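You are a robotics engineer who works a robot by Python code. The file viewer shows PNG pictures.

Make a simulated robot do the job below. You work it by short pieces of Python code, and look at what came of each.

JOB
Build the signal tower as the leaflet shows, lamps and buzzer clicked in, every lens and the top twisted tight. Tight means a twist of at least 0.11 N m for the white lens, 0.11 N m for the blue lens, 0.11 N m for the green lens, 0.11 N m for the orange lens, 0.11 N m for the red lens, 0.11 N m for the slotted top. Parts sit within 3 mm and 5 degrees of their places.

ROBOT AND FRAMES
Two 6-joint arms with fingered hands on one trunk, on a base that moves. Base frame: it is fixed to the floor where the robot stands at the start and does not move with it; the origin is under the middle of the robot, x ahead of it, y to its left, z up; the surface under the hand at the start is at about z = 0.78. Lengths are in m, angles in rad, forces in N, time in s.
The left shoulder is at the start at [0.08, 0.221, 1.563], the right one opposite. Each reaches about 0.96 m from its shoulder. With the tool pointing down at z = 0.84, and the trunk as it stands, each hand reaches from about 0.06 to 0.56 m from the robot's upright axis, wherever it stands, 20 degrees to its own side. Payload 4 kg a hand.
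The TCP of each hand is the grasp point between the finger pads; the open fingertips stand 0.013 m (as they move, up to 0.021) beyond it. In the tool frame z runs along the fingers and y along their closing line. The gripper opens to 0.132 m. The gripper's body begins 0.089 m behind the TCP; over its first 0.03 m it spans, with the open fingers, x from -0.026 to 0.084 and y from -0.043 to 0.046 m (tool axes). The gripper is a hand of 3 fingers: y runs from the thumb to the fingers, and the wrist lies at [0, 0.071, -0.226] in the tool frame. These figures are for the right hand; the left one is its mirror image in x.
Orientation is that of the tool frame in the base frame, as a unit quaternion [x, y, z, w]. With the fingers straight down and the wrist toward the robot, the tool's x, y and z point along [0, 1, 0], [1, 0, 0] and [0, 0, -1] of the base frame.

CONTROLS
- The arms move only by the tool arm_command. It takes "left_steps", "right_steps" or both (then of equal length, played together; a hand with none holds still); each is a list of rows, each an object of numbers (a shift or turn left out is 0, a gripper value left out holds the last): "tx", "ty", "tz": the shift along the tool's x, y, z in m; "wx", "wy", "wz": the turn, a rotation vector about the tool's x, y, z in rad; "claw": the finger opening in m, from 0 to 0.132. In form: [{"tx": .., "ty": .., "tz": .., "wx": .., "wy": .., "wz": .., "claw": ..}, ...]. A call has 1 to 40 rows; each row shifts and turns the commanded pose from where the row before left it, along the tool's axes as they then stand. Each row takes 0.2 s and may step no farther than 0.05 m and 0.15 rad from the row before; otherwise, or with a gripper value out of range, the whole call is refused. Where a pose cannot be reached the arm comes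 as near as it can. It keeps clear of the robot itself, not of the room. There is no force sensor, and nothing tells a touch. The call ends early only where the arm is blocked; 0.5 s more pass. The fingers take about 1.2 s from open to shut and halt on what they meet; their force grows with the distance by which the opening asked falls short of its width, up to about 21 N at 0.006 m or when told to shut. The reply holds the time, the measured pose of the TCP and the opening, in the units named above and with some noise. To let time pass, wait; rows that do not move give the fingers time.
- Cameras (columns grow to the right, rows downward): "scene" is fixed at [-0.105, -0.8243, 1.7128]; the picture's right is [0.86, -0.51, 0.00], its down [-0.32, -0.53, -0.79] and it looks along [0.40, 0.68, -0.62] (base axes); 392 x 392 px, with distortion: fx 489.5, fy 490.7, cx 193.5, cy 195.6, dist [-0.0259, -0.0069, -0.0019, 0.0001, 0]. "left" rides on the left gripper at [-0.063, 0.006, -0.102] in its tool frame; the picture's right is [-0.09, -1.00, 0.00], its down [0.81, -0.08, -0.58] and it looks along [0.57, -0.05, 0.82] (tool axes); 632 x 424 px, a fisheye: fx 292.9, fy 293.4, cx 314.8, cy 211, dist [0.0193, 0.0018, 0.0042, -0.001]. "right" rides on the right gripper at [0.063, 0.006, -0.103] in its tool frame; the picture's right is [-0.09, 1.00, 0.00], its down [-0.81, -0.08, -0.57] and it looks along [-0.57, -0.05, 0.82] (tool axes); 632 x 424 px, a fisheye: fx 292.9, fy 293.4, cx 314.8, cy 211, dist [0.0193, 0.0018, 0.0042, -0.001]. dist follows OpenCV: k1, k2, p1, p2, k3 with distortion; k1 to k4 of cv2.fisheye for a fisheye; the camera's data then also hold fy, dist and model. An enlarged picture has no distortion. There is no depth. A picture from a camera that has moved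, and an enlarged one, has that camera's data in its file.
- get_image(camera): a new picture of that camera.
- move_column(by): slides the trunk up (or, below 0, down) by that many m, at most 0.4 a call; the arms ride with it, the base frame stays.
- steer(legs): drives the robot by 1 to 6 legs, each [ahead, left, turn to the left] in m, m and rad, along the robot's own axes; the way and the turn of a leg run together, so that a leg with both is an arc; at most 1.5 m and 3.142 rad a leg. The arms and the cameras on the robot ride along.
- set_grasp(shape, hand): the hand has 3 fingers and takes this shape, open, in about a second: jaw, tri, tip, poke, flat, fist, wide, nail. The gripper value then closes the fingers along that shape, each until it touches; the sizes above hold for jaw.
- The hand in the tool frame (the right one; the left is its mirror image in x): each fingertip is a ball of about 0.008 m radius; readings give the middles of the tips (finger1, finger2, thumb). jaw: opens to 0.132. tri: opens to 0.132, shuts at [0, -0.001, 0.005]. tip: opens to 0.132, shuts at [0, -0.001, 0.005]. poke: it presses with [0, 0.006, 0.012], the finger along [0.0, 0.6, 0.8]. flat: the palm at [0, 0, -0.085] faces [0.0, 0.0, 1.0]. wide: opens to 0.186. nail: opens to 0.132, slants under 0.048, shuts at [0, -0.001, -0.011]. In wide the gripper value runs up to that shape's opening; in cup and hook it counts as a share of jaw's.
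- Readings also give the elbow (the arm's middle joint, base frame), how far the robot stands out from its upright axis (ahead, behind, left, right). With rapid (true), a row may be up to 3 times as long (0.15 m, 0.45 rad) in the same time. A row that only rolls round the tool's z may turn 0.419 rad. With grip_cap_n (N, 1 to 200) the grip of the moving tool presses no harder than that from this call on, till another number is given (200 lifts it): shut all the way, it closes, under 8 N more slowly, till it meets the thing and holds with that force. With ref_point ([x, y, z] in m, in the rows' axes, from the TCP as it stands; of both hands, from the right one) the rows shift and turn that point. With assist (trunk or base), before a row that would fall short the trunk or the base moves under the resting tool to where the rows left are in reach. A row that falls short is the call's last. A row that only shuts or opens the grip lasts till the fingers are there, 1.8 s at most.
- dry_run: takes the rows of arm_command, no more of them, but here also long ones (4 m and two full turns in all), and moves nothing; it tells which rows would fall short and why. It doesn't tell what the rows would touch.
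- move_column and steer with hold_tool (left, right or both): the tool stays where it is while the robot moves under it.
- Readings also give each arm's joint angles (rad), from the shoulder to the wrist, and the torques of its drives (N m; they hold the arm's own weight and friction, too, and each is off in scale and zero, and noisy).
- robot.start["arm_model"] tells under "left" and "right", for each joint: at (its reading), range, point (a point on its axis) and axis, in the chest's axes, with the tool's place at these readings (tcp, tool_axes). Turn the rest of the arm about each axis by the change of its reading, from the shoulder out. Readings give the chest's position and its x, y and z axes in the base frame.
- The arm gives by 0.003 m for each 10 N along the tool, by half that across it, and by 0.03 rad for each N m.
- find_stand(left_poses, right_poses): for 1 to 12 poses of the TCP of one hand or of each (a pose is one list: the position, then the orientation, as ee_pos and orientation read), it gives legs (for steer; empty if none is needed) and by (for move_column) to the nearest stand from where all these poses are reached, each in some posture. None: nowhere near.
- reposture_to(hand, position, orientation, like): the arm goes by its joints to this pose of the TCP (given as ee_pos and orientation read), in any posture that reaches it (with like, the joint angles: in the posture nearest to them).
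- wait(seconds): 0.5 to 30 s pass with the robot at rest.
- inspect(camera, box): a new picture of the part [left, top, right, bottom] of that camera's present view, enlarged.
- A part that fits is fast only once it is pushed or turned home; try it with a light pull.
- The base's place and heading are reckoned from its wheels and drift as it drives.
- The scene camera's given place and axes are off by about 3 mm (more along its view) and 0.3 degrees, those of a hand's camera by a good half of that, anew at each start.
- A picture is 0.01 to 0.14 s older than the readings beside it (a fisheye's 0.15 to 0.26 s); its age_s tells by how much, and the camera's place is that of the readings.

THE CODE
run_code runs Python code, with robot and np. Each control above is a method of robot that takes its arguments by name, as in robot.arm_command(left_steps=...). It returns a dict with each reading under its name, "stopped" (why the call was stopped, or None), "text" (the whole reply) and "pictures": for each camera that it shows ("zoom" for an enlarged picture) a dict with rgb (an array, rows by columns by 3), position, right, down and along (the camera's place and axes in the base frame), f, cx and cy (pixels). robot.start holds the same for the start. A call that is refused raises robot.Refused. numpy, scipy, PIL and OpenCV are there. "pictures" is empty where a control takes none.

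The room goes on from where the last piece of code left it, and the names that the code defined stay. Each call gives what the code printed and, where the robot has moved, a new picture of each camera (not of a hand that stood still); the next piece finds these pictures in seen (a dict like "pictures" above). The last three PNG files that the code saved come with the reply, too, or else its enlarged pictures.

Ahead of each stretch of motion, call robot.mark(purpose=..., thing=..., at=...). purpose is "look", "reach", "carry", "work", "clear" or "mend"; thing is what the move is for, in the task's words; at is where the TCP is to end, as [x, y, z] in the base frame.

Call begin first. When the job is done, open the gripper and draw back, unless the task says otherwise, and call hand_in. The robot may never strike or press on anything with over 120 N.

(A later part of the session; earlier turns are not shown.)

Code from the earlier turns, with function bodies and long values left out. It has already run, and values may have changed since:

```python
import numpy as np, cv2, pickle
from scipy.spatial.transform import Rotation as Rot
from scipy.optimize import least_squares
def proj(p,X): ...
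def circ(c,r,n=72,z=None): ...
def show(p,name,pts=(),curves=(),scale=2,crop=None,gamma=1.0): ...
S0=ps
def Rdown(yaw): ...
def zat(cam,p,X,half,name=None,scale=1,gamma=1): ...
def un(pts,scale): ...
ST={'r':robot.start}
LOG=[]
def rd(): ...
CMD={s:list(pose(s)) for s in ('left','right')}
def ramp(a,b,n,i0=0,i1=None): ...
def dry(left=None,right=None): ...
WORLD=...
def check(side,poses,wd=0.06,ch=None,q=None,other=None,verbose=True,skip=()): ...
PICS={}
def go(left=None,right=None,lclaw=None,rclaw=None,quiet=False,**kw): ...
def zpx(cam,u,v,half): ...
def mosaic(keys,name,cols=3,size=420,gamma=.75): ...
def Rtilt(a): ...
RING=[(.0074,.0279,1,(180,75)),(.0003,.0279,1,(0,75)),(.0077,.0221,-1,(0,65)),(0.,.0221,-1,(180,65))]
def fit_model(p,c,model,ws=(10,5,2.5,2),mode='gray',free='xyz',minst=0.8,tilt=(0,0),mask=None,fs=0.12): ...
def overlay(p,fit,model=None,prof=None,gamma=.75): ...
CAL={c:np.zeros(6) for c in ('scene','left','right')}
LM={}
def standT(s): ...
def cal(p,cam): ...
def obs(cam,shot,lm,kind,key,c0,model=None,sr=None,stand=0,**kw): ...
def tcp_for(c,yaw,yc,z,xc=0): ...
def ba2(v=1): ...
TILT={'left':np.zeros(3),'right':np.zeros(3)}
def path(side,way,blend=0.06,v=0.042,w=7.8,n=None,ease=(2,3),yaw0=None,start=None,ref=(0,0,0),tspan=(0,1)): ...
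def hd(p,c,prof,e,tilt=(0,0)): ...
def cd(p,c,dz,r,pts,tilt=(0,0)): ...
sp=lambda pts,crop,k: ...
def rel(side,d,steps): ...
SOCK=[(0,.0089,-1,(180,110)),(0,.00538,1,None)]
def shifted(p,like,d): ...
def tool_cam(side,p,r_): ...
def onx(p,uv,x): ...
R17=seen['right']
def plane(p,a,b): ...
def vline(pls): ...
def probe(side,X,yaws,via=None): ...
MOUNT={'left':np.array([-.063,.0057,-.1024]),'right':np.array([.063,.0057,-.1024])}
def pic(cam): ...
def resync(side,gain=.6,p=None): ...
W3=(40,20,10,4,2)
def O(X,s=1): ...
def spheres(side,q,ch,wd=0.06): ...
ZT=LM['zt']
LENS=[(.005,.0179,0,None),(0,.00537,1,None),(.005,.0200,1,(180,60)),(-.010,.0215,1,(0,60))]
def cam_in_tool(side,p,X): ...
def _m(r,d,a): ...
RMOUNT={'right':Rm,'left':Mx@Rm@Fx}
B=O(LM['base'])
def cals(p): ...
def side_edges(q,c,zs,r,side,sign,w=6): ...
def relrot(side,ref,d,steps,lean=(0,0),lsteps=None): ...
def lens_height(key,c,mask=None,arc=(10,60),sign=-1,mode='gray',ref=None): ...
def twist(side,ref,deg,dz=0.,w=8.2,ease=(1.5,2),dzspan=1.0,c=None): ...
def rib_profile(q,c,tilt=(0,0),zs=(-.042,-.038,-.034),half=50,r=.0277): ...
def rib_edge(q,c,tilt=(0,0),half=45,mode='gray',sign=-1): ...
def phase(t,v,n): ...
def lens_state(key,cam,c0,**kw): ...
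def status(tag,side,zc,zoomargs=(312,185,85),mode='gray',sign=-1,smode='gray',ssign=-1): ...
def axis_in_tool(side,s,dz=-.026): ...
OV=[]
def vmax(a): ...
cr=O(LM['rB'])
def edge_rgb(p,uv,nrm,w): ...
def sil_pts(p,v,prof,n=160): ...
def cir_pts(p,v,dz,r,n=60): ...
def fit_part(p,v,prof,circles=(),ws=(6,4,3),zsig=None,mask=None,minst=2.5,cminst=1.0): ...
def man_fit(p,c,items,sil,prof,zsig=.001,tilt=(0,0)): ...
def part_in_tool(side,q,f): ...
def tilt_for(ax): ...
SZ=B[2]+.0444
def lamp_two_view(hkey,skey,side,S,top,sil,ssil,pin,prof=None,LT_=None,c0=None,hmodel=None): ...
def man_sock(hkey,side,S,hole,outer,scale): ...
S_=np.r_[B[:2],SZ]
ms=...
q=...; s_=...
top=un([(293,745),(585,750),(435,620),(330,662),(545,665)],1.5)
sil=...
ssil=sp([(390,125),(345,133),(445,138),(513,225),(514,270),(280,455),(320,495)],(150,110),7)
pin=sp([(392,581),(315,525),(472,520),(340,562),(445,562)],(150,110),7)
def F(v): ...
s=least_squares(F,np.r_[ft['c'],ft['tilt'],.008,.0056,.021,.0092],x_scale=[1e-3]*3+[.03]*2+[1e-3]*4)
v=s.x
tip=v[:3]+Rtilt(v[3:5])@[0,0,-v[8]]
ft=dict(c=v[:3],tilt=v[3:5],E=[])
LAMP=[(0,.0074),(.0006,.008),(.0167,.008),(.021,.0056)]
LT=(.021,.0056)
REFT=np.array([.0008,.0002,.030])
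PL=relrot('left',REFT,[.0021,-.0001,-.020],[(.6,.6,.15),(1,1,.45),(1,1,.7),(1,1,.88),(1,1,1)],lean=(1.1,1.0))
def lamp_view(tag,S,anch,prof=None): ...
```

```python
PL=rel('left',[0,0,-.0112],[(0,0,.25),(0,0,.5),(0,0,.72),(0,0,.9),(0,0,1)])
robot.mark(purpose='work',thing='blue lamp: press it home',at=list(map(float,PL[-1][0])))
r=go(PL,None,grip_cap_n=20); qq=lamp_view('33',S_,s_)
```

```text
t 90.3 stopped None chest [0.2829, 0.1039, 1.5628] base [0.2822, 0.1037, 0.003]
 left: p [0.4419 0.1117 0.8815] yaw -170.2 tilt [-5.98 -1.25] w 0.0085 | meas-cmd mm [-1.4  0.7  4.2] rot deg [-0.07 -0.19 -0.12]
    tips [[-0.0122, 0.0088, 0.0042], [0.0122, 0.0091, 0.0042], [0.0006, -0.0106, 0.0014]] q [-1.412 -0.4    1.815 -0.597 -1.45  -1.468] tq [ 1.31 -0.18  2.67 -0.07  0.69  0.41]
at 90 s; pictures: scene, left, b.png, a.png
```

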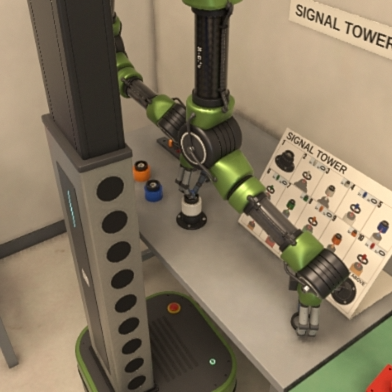

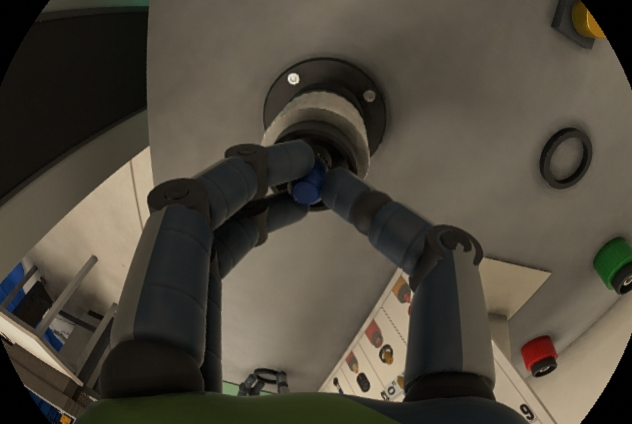

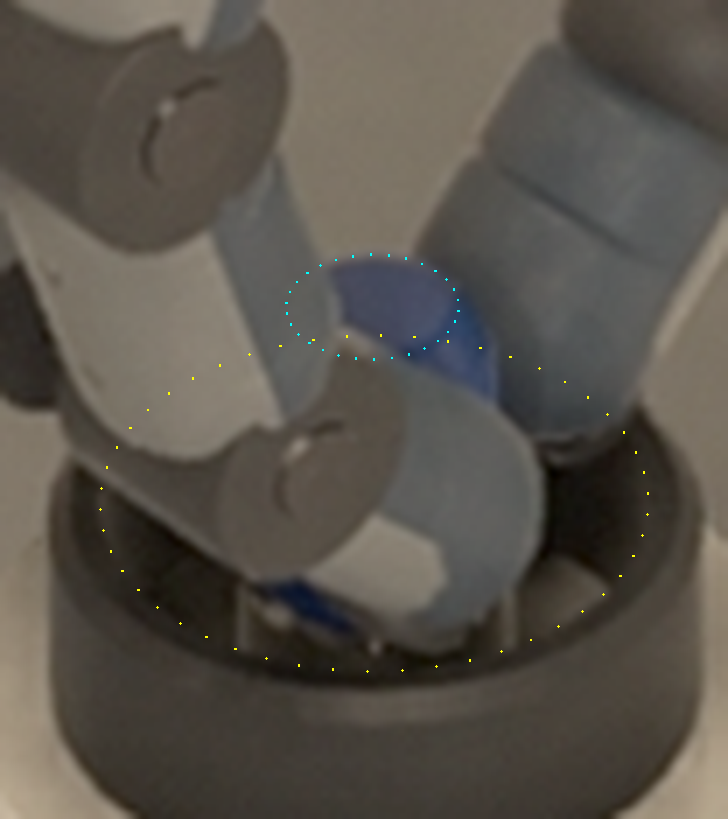

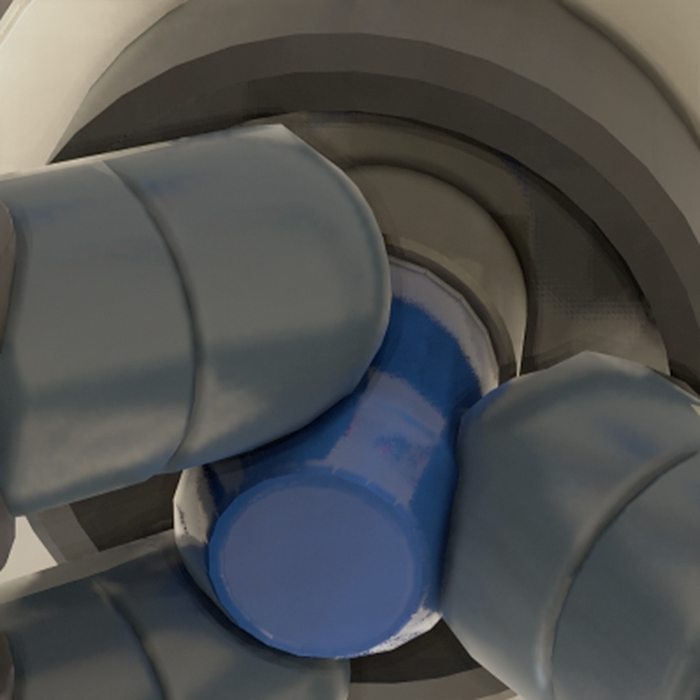

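```python
PL=rel('left',[0,0,.0098],[(0,0,.35),(0,0,.65),(0,0,.87),(0,0,1)])
robot.mark(purpose='work',thing='blue lamp: light pull to check the click',at=list(map(float,PL[-1][0])))
r=go(PL,None,grip_cap_n=3); qq=lamp_view('34',S_,s_)
```

```text
t 91.7 stopped None chest [0.2829, 0.1023, 1.5635] base [0.2822, 0.1037, 0.003]
 left: p [0.4423 0.1117 0.8832] yaw -170.2 tilt [-5.91 -1.16] w 0.0078 | meas-cmd mm [-1.   0.7 -3.9] rot deg [ 0.02 -0.27 -0.13]
    tips [[-0.0117, 0.0103, 0.0054], [0.0122, 0.0101, 0.0047], [-0.0004, -0.0129, 0.0041]] q [-1.415 -0.401  1.826 -0.597 -1.459 -1.471] tq [ 1.41  2.66 10.84 -1.08 -0.13  0.07]
at 92 s; pictures: scene, b.png, a.png
```

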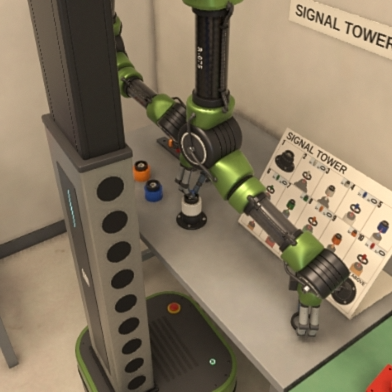

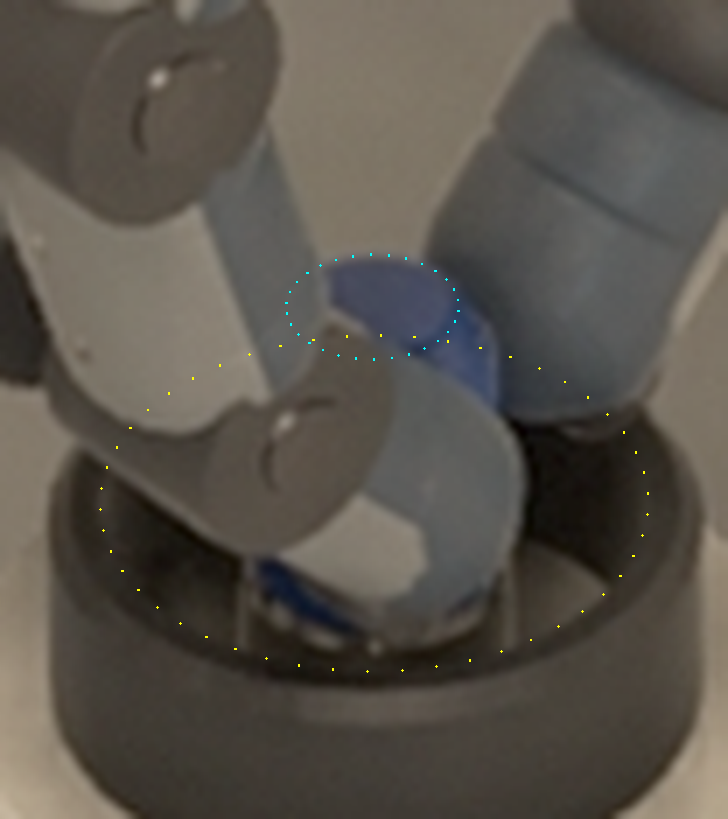

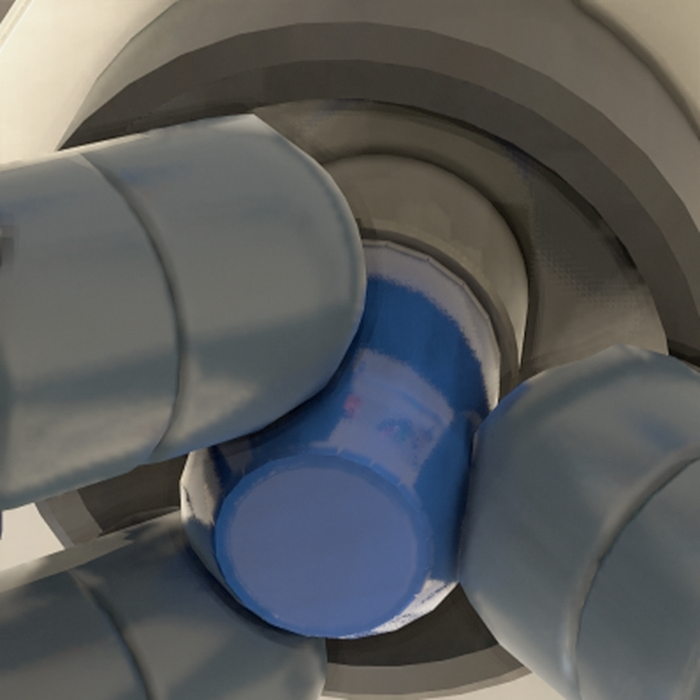

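```python
WORLD['cyl'].pop('lb',None); WORLD['tower']=[B[0],B[1],SZ+.021]
TILT['left']=np.zeros(3); c=O(LM['blue']); p0=CMD['left'][0]; YB=-132
gb=tcp_for(c,YB,.0012,ZT+.027)
PL=[(p0-[0,0,.002],CMD['left'][1])]+path('left',[(p0[0],p0[1],.925,-168),(gb[0]+.005,gb[1]-.02,.92,-136),gb[:2]+(.866,YB)],blend=[.025,.04])
PR=rel('right',[0,0,.026],[(0,0,.06),(0,0,.14),(0,0,.26),(0,0,.48),(0,0,.76),(0,0,1)])
ql=check('left',PL,.06); check('left',[(np.array(gb[:3]),Rdown(YB))],.07,q=ql[-1]); dry(PL,PR)
```

```text
left: n=10 ikerr 0.0000 margin 0.159 (5, 6) maxdq 0.18 qend [-1.68 -0.66  1.88 -0.39 -1.8  -0.6 ] {'orange': (0.056, 'finger', 9), 'blue': (0.023, 'finger', 9), 'tower': (-0.002, 'finger', 0)}
left: n=1 ikerr 0.0000 margin 0.191 (1, 0) maxdq 0.23 qend [-1.68 -0.58  1.65 -0.38 -1.66 -0.54] {'orange': (0.039, 'finger', 0), 'blue': (0.006, 'finger', 0)}
dry: every row is in reach
left fingertips at the last pose, as now bent (base frame): [[0.381, 0.267, 0.859], [0.399, 0.251, 0.859], [0.406, 0.276, 0.86]]
right fingertips at the last pose, as now bent (base frame): [[0.462, -0.371, 0.814], [0.442, -0.357, 0.814], [0.489, -0.311, 0.814]]
at 92 s; pictures: scene
```

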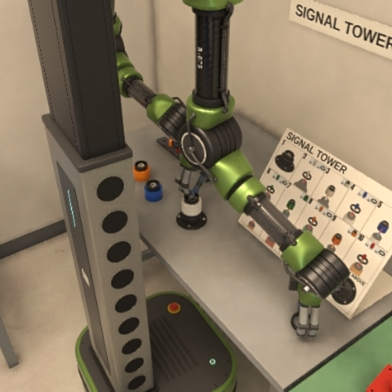

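```python
robot.mark(purpose='carry',thing='second ring (the left hand lets go of the blue lamp and goes to the blue lens)',at=[float(B[0]),float(B[1]),.868])
n=len(PL); r=go(PL,PR,lclaw=[.03,.03,.03]+ramp(.03,.07,n-3,0,4),grip_cap_n=5)
Lp=resync('left',.5); Rp=resync('right',.4)
PICS['r35']=zpx('right',317,172,100); PICS['l35']=zat('left',Lp,c-[0,0,.015],60)
def ring_in_hand(key,side):
    q=cal(PICS[key],side); c0=CMD[side][0]+CMD[side][1]@[0,0,.0155]
    best=None
    for t in (0,.07,-.07):
        f=fit_model(q,c0,RING,free='xyzab',tilt=CMD[side][1][:2,1]*t,ws=(25,12,6,3,2),mask=lambda e:(np.abs(e[:,0]-305)<150)|(e[:,1]<215))
        if f and (best is None or f['n']*f['inl']>best['n']*best['inl']): best=f
    a,ax=part_in_tool(side,q,best); print('ring in tool',(a*1000).round(1),'axis',np.degrees(ax[:2]).round(1),'lean',np.degrees(best['tilt']).round(1),round(best['q'],3),best['n'],round(best['inl'],2)); return q,best,a,ax
q35,f35,ra,rax=ring_in_hand('r35','right')
obs('left',35,'blue','lens','l35',c,model=LENS,ws=W3,sr=.006,stand=1,mode='sqrt',minst=.25); ba2(0); print(O(LM['blue']),c)
mosaic([overlay(q35,f35,RING)]+OV,'a.png',cols=2,size=750); OV=[]
```

```text
t 94.5 stopped None chest [0.2832, 0.1027, 1.5635] base [0.2822, 0.1037, 0.003]
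 left: p [0.3945 0.2667 0.8652] yaw -132.3 tilt [ 0.11 -0.04] w 0.0695 | meas-cmd mm [-1.9  0.8 -0.8] rot deg [-0.04 -0.11 -0.31]
    tips [[-0.0118, 0.042, 0.005], [0.0122, 0.0423, 0.0049], [0.0003, -0.044, 0.004]] q [-1.724 -0.658  1.883 -0.375 -1.819 -0.559] tq [ 1.09 -5.68  7.06 -0.56 -0.28  0.  ]
 right: p [ 0.47   -0.339   0.8194] yaw -125.0 tilt [-0.32 -0.26] w 0.0051 | meas-cmd mm [1.2 0.5 1.2] rot deg [ 0.23 -0.02 -0.02]
    tips [[0.0116, 0.0099, 0.0051], [-0.0121, 0.0078, 0.005], [0.0, -0.0131, 0.0039]] q [ 1.328 -0.176  1.433  0.508 -1.735  0.812] tq [ 0.14  3.61  7.32  0.58 -0.39 -0.05]
left err mm [-1.9  0.8 -0.8] [-1.8 -0.4 -0.3]
right err mm [1.2 0.5 1.2] [-1.9 -0.4  0.3]
ring in tool [ 6.1  0.2 13.4] axis [-5.   6.2] lean [-7.5 -1.9] 0.088 54 0.96
l35 blue [0.3958 0.2633 0.8236] q 0.019 n 293 inl 1.00
[0.3953 0.2643 0.825 ] [0.3956 0.265  0.8249]
at 94 s; pictures: scene, right, left, a.png
```

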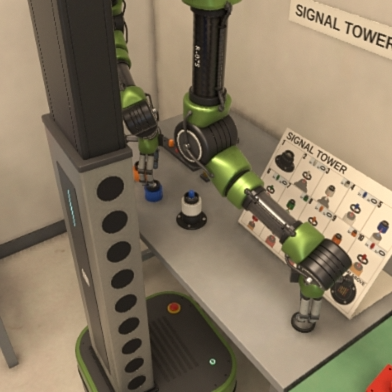

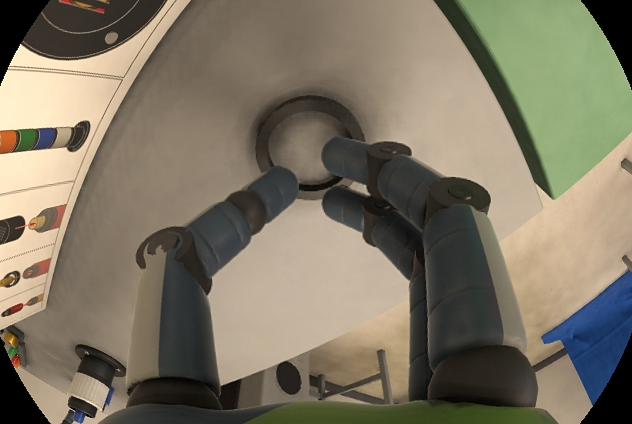

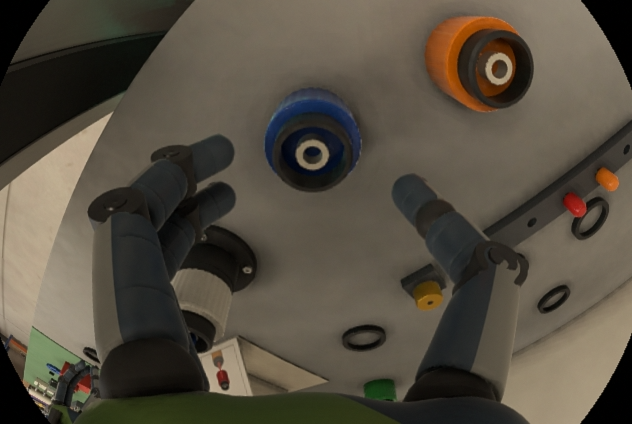

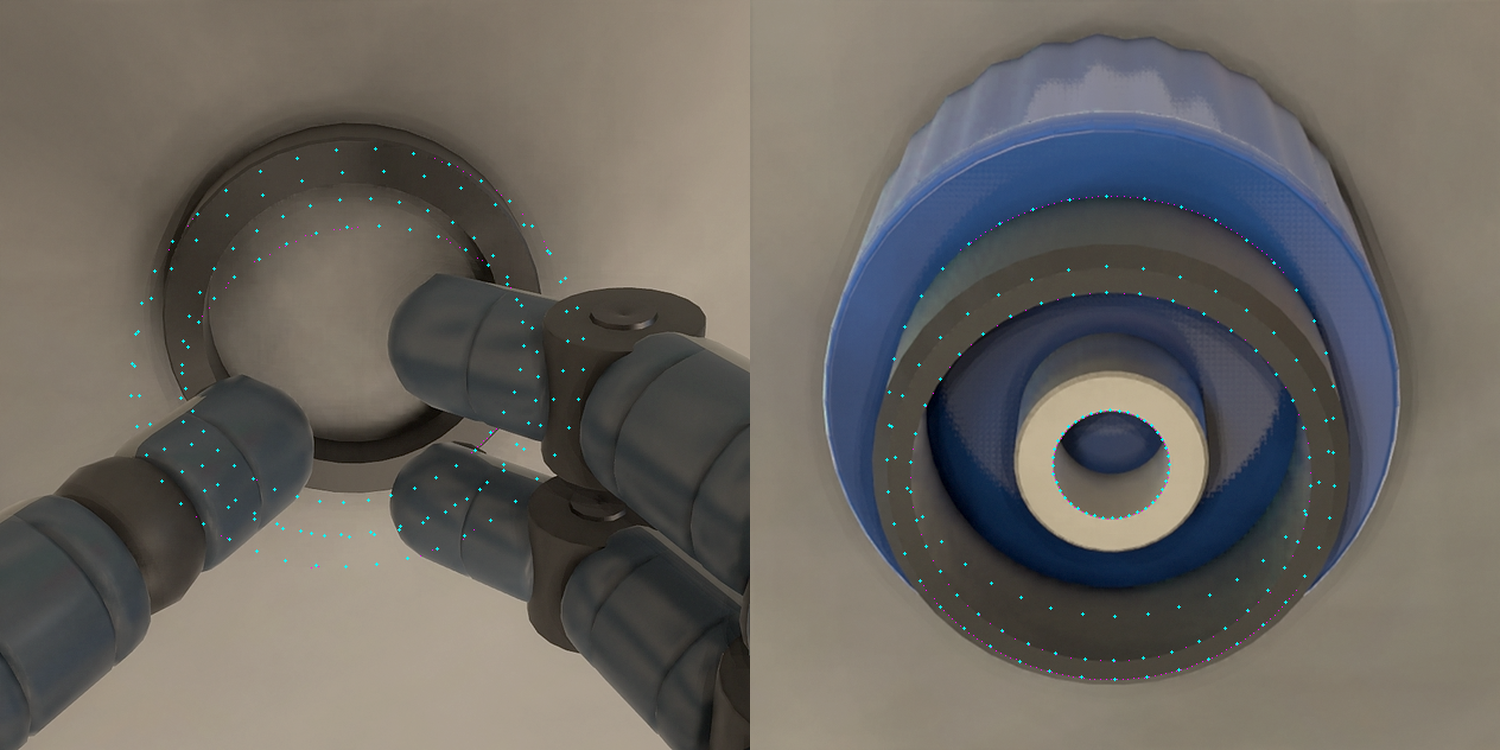

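```python
q=cal(PICS['r35'],'right'); f=fit_model(q,cr,RING,free='xy',ws=(25,12,4,2),mask=lambda e:e[:,1]<240); print('ring',f['c'],cr,f['q'],f['n'],f['inl']); cr=f['c']
robot.mark(purpose='mend',thing='second ring (it slipped out): grip it anew',at=[float(cr[0]),float(cr[1]),.78])
r=robot.set_grasp(shape='nail',hand='right'); ST['r']=r; LOG.append(r); print(r['right_fingertips'],r['right_width'])
p,R=CMD['right']; t=tcp_for(cr,-125,.0004,.808)
PR=path('right',[t],n=4)
r=go(None,PR,rclaw=[.11,.085,.06,.06],grip_cap_n=5)
PICS['r36']=zpx('right',317,190,130); PICS['s36']=zat('scene',S0,cr+[0,0,.04],32)
mosaic(['r36','s36'],'a.png',cols=2,size=800,gamma=.65)
```

```text
ring [ 0.4697 -0.3403  0.7789] [ 0.4686 -0.3399  0.7789] 0.07799895743367327 111 1.0
[[0.0121, 0.0672, 0.0081], [-0.012, 0.067, 0.0084], [0.0001, -0.0702, 0.0054]] 0.1299
t 96.8 stopped None chest [0.2832, 0.1026, 1.5635] base [0.2822, 0.1037, 0.003]
 right: p [ 0.4701 -0.3376  0.8071] yaw -125.0 tilt [-0.32 -0.26] w 0.0663 | meas-cmd mm [ 0.2  2.3 -0.9] rot deg [ 0.23 -0.02 -0.02]
    tips [[0.0125, 0.0414, 0.0014], [-0.0118, 0.0406, 0.0019], [-0.0005, -0.0407, 0.0004]] q [ 1.325 -0.162  1.384  0.506 -1.702  0.798] tq [ 0.78  3.65  7.41  0.59 -0.35 -0.16]
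at 97 s; pictures: scene, right, a.png
```

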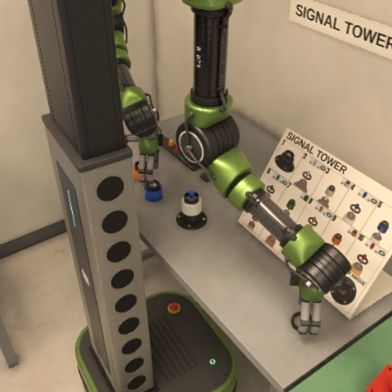

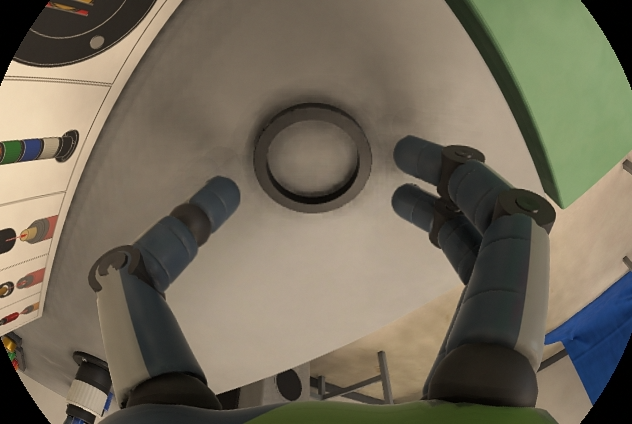

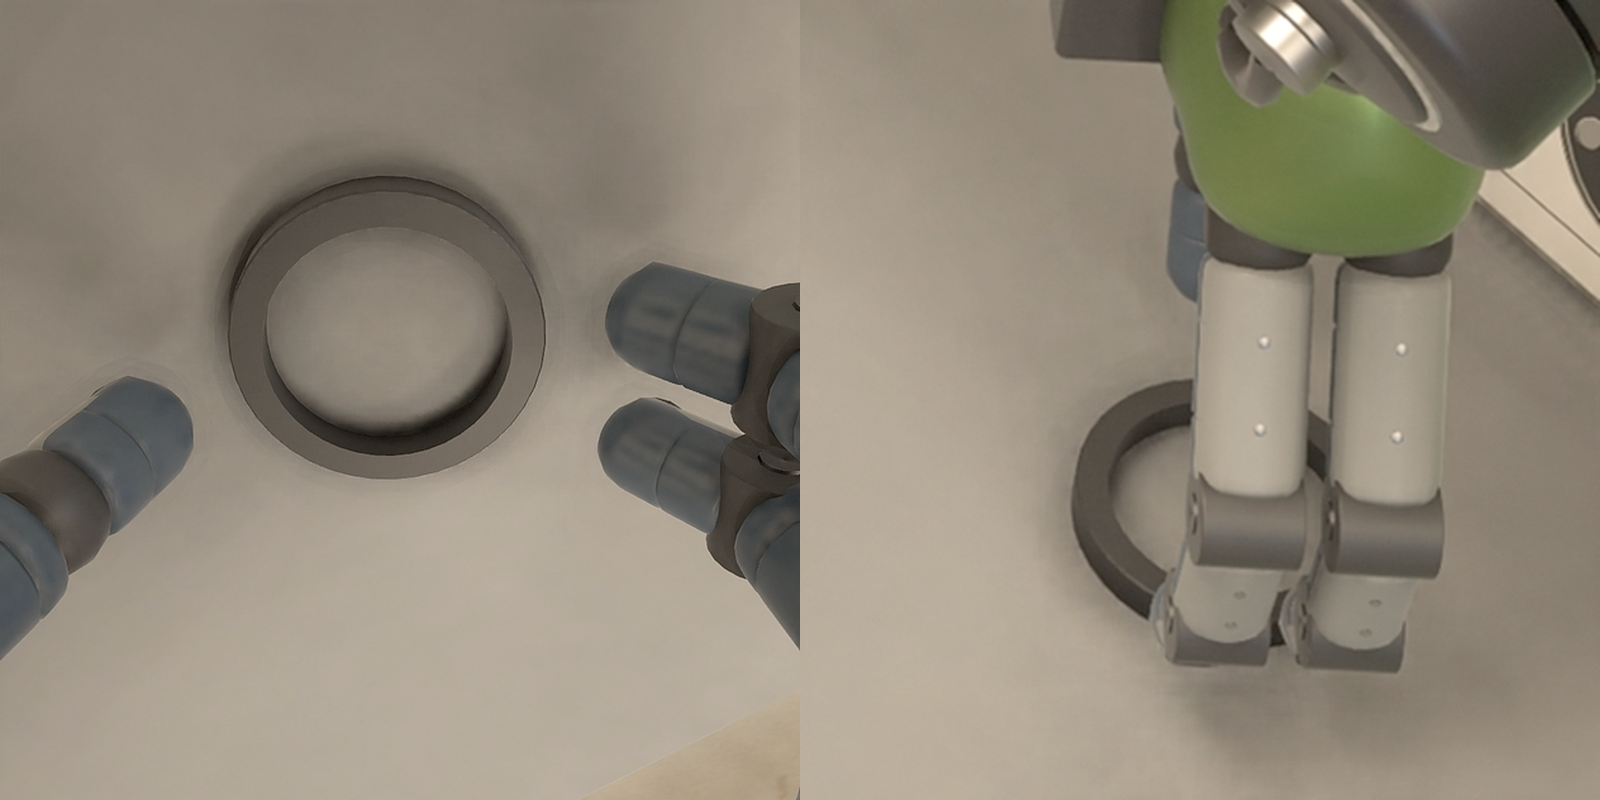

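```python
R36=seen['right']; print(rd()['text'].split('right_ee_pos')[1][:420])
def toolpic(side,p):
    q=dict(p); d=CAL[side]; Rm=RMOUNT[side]; q['position']=MOUNT[side]+Rm@d[:3]; R=Rm@Rot.from_rotvec(d[3:]).as_matrix(); q['right'],q['down'],q['along']=R.T; return q
q=toolpic('right',R36); k=onx(q,(463,155),.023); print('distal',k,'middle',onx(q,(531,206),.024),'slant',np.degrees(np.arctan2(k[1]-.041,.0016-k[2])))
k=onx(toolpic('right',R17),(456,151),.023); print('jaw .066',k,np.degrees(np.arctan2(k[1]-.0413,.005-k[2])))
k=onx(toolpic('right',R17),(422,152),.023); print('jaw ring held',k,np.degrees(np.arctan2(k[1]-.025,.005-k[2])))
PICS['r36f']=zpx('right',425,185,50); PICS['r36t']=zpx('right',215,195,40)
mosaic(['r36f','r36t'],'a.png',cols=2,size=750,gamma=.55)
show(PICS['s27'],'b.png',crop=(70,130,320,260),scale=5,gamma=.7)
```

```text
: [0.4701, -0.3376, 0.8071]
right_orientation: [0.954, -0.301, -0.002, 0.003]
right_width: 0.0663
right_shape: nail
right_fingertips: [[0.0125, 0.0414, 0.0014], [-0.0118, 0.0406, 0.0019], [-0.0005, -0.0407, 0.0004]]
right_joint angles: [1.325, -0.162, 0.0, 1.384, 0.506, -1.702, 0.798]
right_joint torques: [0.78, 3.65, -0.08, 7.41, 0.59, -0.35, -0.16]
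right_elbow: [0.3564, -0.0987, 1.1864]
right joints allow a turn ab
distal [ 0.023   0.0509 -0.0219] middle [ 0.024   0.0562 -0.0532] slant 22.858329144475146
jaw .066 [ 0.023   0.0498 -0.0187] 19.698051679230048
jaw ring held [ 0.023   0.0376 -0.0184] 28.20738550092547
at 97 s; pictures: a.png, b.png
```

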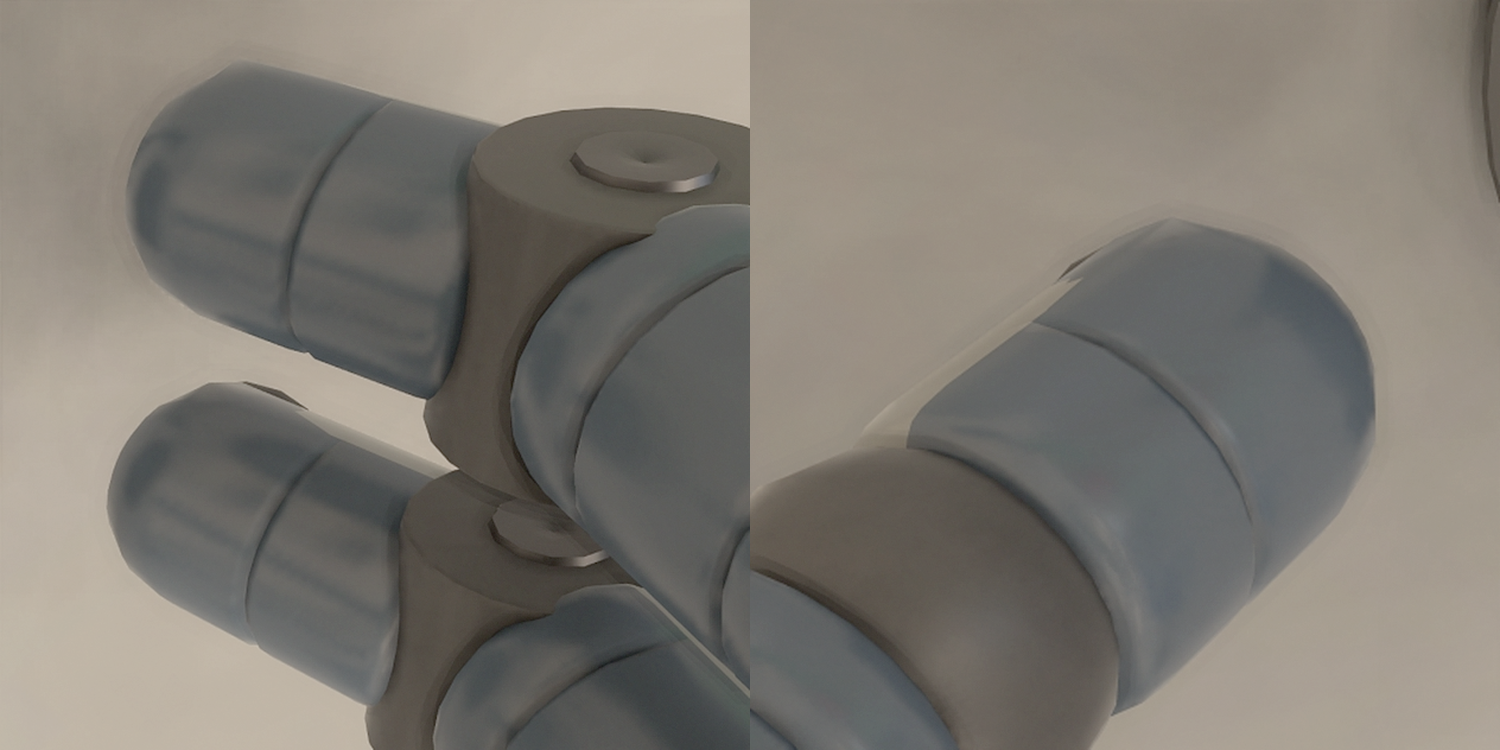

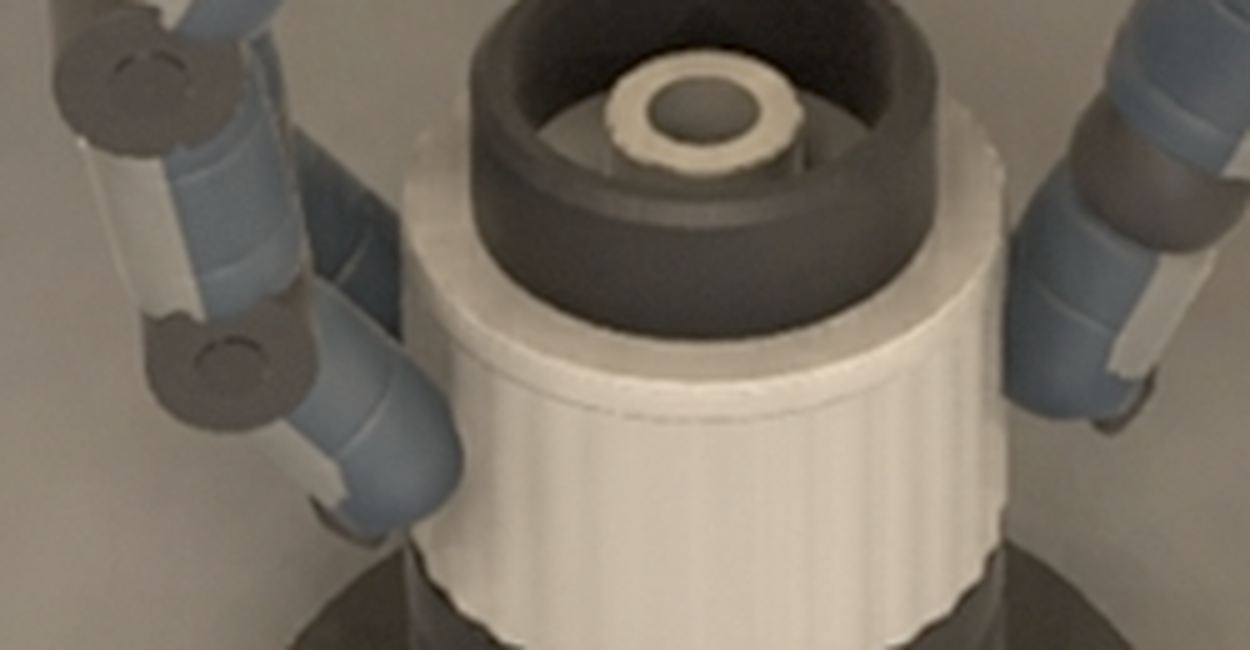

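```python
t=tcp_for(cr,-125,.0008,.8005)
PR=path('right',[t],n=3)
r=go(None,PR,rclaw=[.054,.054,.054],grip_cap_n=5)
PICS['r37']=zpx('right',317,172,100); q=cal(PICS['r37'],'right'); f=fit_model(q,cr,RING,ws=(25,12,4,2)); print('ring in tool',cam_in_tool('right',q,f['c'])*1000,f['q'],f['inl'])
mosaic(['r37'],'a.png',cols=1,size=800,gamma=.65)
```

```text
t 98.0 stopped None chest [0.2832, 0.1025, 1.5635] base [0.2822, 0.1037, 0.003]
 right: p [ 0.472  -0.3381  0.8002] yaw -125.0 tilt [-0.32 -0.26] w 0.0538 | meas-cmd mm [ 1.8  1.5 -0.3] rot deg [ 0.23 -0.02 -0.02]
    tips [[0.0118, 0.0351, -0.006], [-0.0117, 0.0348, -0.0067], [0.0005, -0.0361, -0.0071]] q [ 1.323 -0.154  1.349  0.506 -1.679  0.787] tq [-0.17  4.87  6.33  0.51 -0.32 -0.12]
ring in tool [ 1.8034  0.5264 21.6951] 0.06236328219616158 0.9910714285714286
at 98 s; pictures: scene, right, a.png
```

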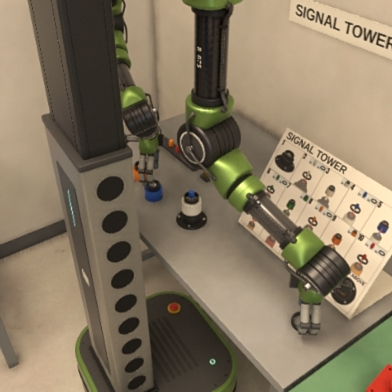

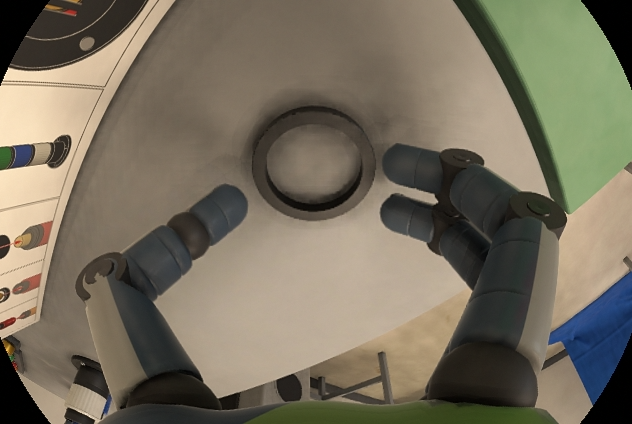

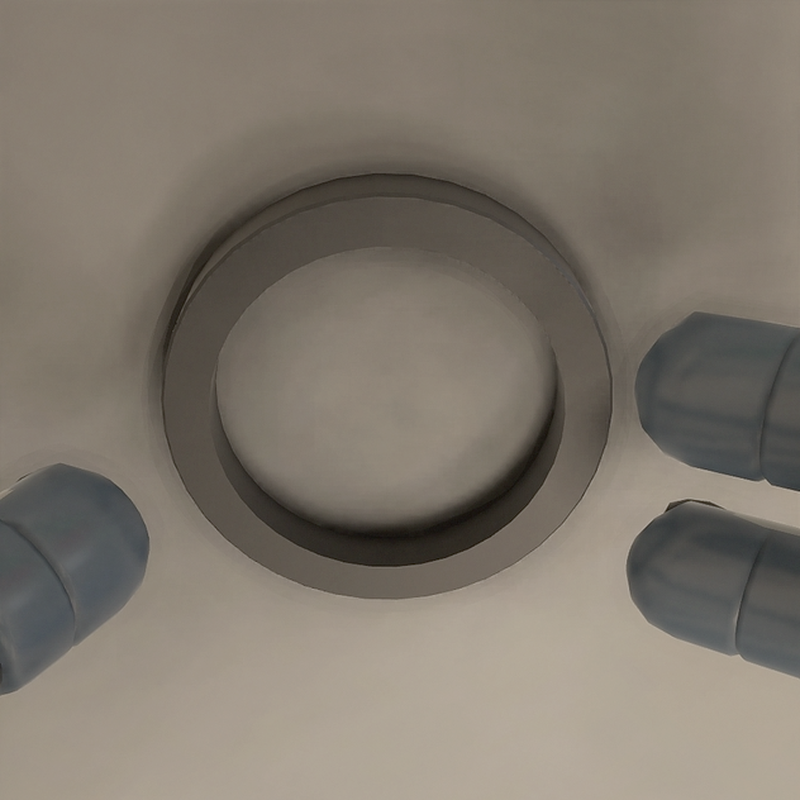

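```python
R=CMD['right'][1]; d=R@np.array([.001,-.0002,0]); d[2]=-.0193
PR=rel('right',d,[(.8,.8,.25),(1,1,.55),(1,1,.78),(1,1,.93),(1,1,1)])
r=go(None,PR,grip_cap_n=5)
PICS['r38']=zpx('right',317,180,100); q=cal(PICS['r38'],'right'); f=fit_model(q,cr,RING,ws=(25,12,4,2)); a=cam_in_tool('right',q,f['c']); print('ring in tool',a*1000,f['q'],f['inl'])
mosaic(['r38'],'a.png',cols=1,size=800,gamma=.65)
```

```text
t 99.5 stopped None chest [0.283, 0.1027, 1.5636] base [0.2822, 0.1037, 0.003]
 right: p [ 0.4705 -0.3403  0.7823] yaw -125.2 tilt [-0.32 -0.26] w 0.0535 | meas-cmd mm [-0.6 -0.3  1.1] rot deg [ 0.23 -0.02 -0.17]
    tips [[0.0121, 0.0349, -0.0072], [-0.0117, 0.0348, -0.0067], [0.0005, -0.0361, -0.0071]] q [ 1.319 -0.122  1.26   0.506 -1.627  0.761] tq [ 1.06  3.27  6.59  0.49 -0.29 -0.13]
ring in tool [-0.099   0.6559  2.7061] 0.04191191815215364 0.9909502262443439
at 100 s; pictures: scene, right, a.png
```

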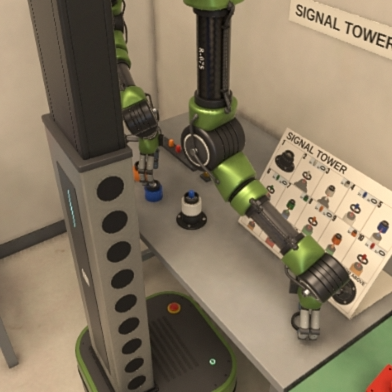

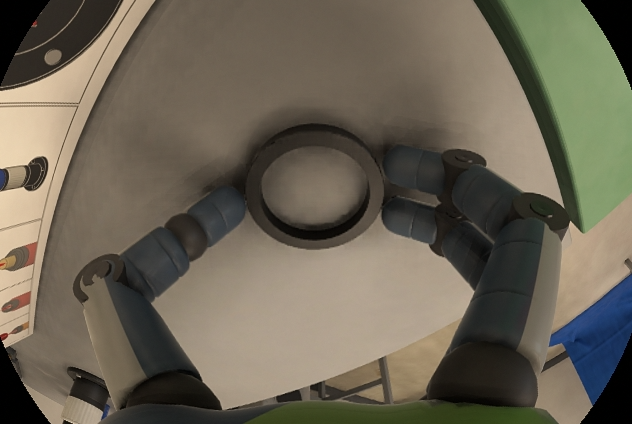

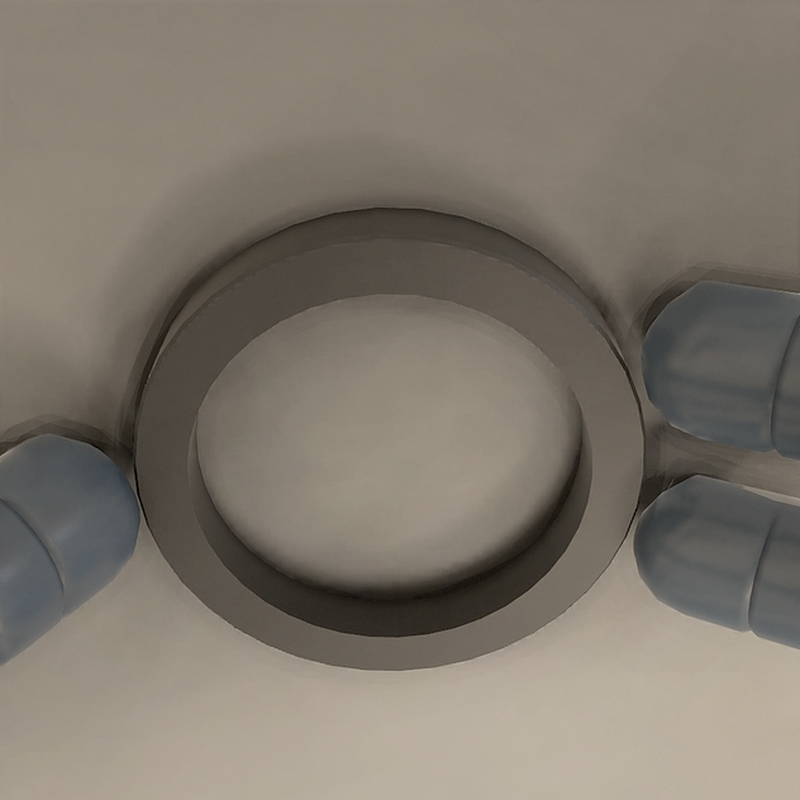

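```python
PR=rel('right',[0,0,-.0012],[(0,0,1),(0,0,1)])
r=go(None,PR,rclaw=[None,0.0],grip_cap_n=5)
def ring_in_hand(key,side,z0=.0155,mask=None):
    q=cal(PICS[key],side); c0=CMD[side][0]+CMD[side][1]@[0,0,z0]; best=None
    for t in (0,.07,-.07):
        f=fit_model(q,c0,RING,free='xyzab',tilt=CMD[side][1][:2,1]*t,ws=(25,12,6,3,2),mask=mask)
        if f and (best is None or f['n']*f['inl']>best['n']*best['inl']): best=f
    a,ax=part_in_tool(side,q,best); print('ring in tool',(a*1000).round(1),'axis',np.degrees(ax[:2]).round(1),'lean',np.degrees(best['tilt']).round(1),round(best['q'],3),best['n'],round(best['inl'],2)); return q,best,a,ax
PICS['r39']=zpx('right',317,180,100); q,f,ra,rax=ring_in_hand('r39','right',.002)
mosaic([overlay(q,f,RING)],'a.png',cols=1,size=900,gamma=.65)
```

```text
t 100.9 stopped None chest [0.2833, 0.1028, 1.5635] base [0.2822, 0.1037, 0.003]
 right: p [ 0.4715 -0.3406  0.7809] yaw -125.0 tilt [-0.21 -0.29] w 0.0495 | meas-cmd mm [ 0.4 -0.6  0.9] rot deg [ 0.2  -0.13 -0.02]
    tips [[0.0116, 0.0318, -0.01], [-0.0114, 0.0319, -0.011], [0.0007, -0.0324, -0.0114]] q [ 1.319 -0.12   1.251  0.504 -1.621  0.757] tq [ 0.68  3.39  6.5   0.23 -0.26 -0.06]
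ring in tool [0.9 0.  1.3] axis [-3.1  3.4] lean [-4.2 -0.7] 0.069 205 1.0
at 101 s; pictures: scene, right, a.png
```

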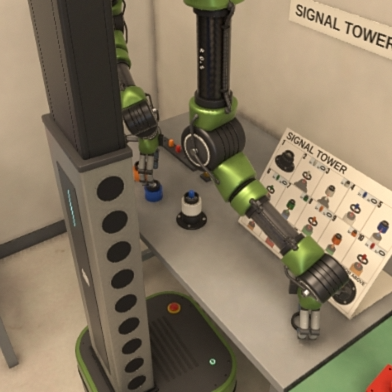

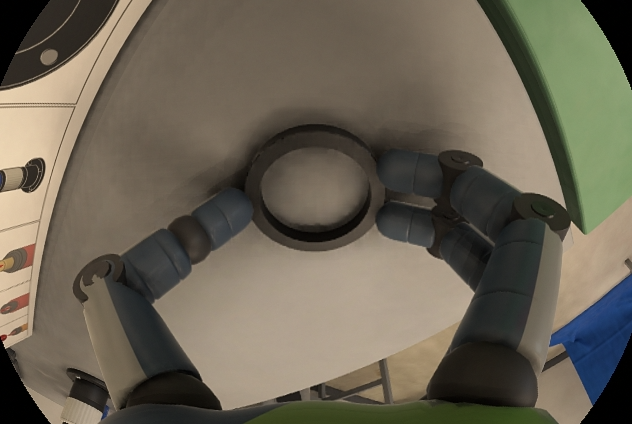

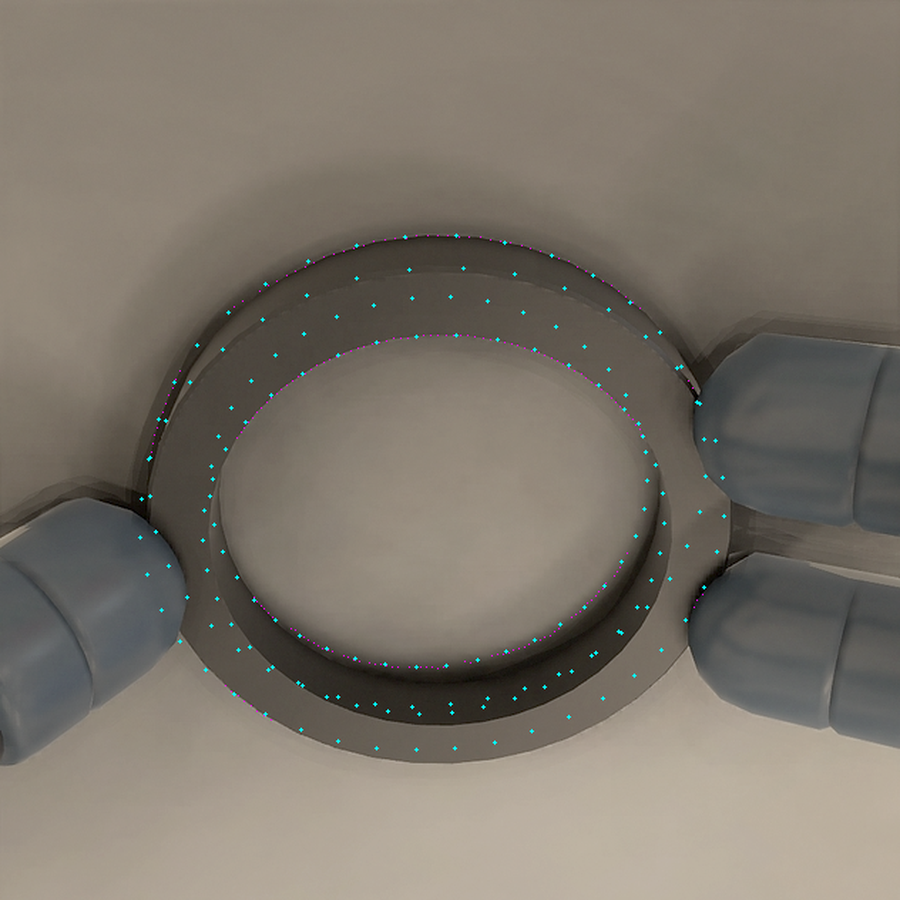

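```python
PR=rel('right',[0,0,.024],[(0,0,.1),(0,0,.27),(0,0,.52),(0,0,.8),(0,0,1)])
robot.mark(purpose='carry',thing='second ring',at=[float(B[0]),float(B[1]),.856])
r=go(None,PR,grip_cap_n=5)
PICS['r40']=zpx('right',317,180,100); q,f,ra,rax=ring_in_hand('r40','right',.001)
mosaic([overlay(q,f,RING)],'a.png',cols=1,size=900,gamma=.65)
```

```text
t 103.4 stopped None chest [0.2832, 0.1026, 1.5635] base [0.2822, 0.1037, 0.003]
 right: p [ 0.4707 -0.3394  0.8022] yaw -125.0 tilt [-0.21 -0.29] w 0.0 | meas-cmd mm [-0.4  0.6 -1.8] rot deg [ 0.2  -0.13 -0.02]
    tips [[0.0115, 0.0072, -0.0099], [-0.0132, 0.0058, -0.0101], [0.0003, -0.0062, -0.0117]] q [ 1.319 -0.154  1.361  0.508 -1.686  0.794] tq [-0.21  3.47  6.92  0.6  -0.23  0.05]
ring in tool [ 2.2 -0.5  4.6] axis [7.1 1.5] lean [ 5.2 -5.1] 0.06 73 1.0
at 103 s; pictures: scene, right, a.png
```

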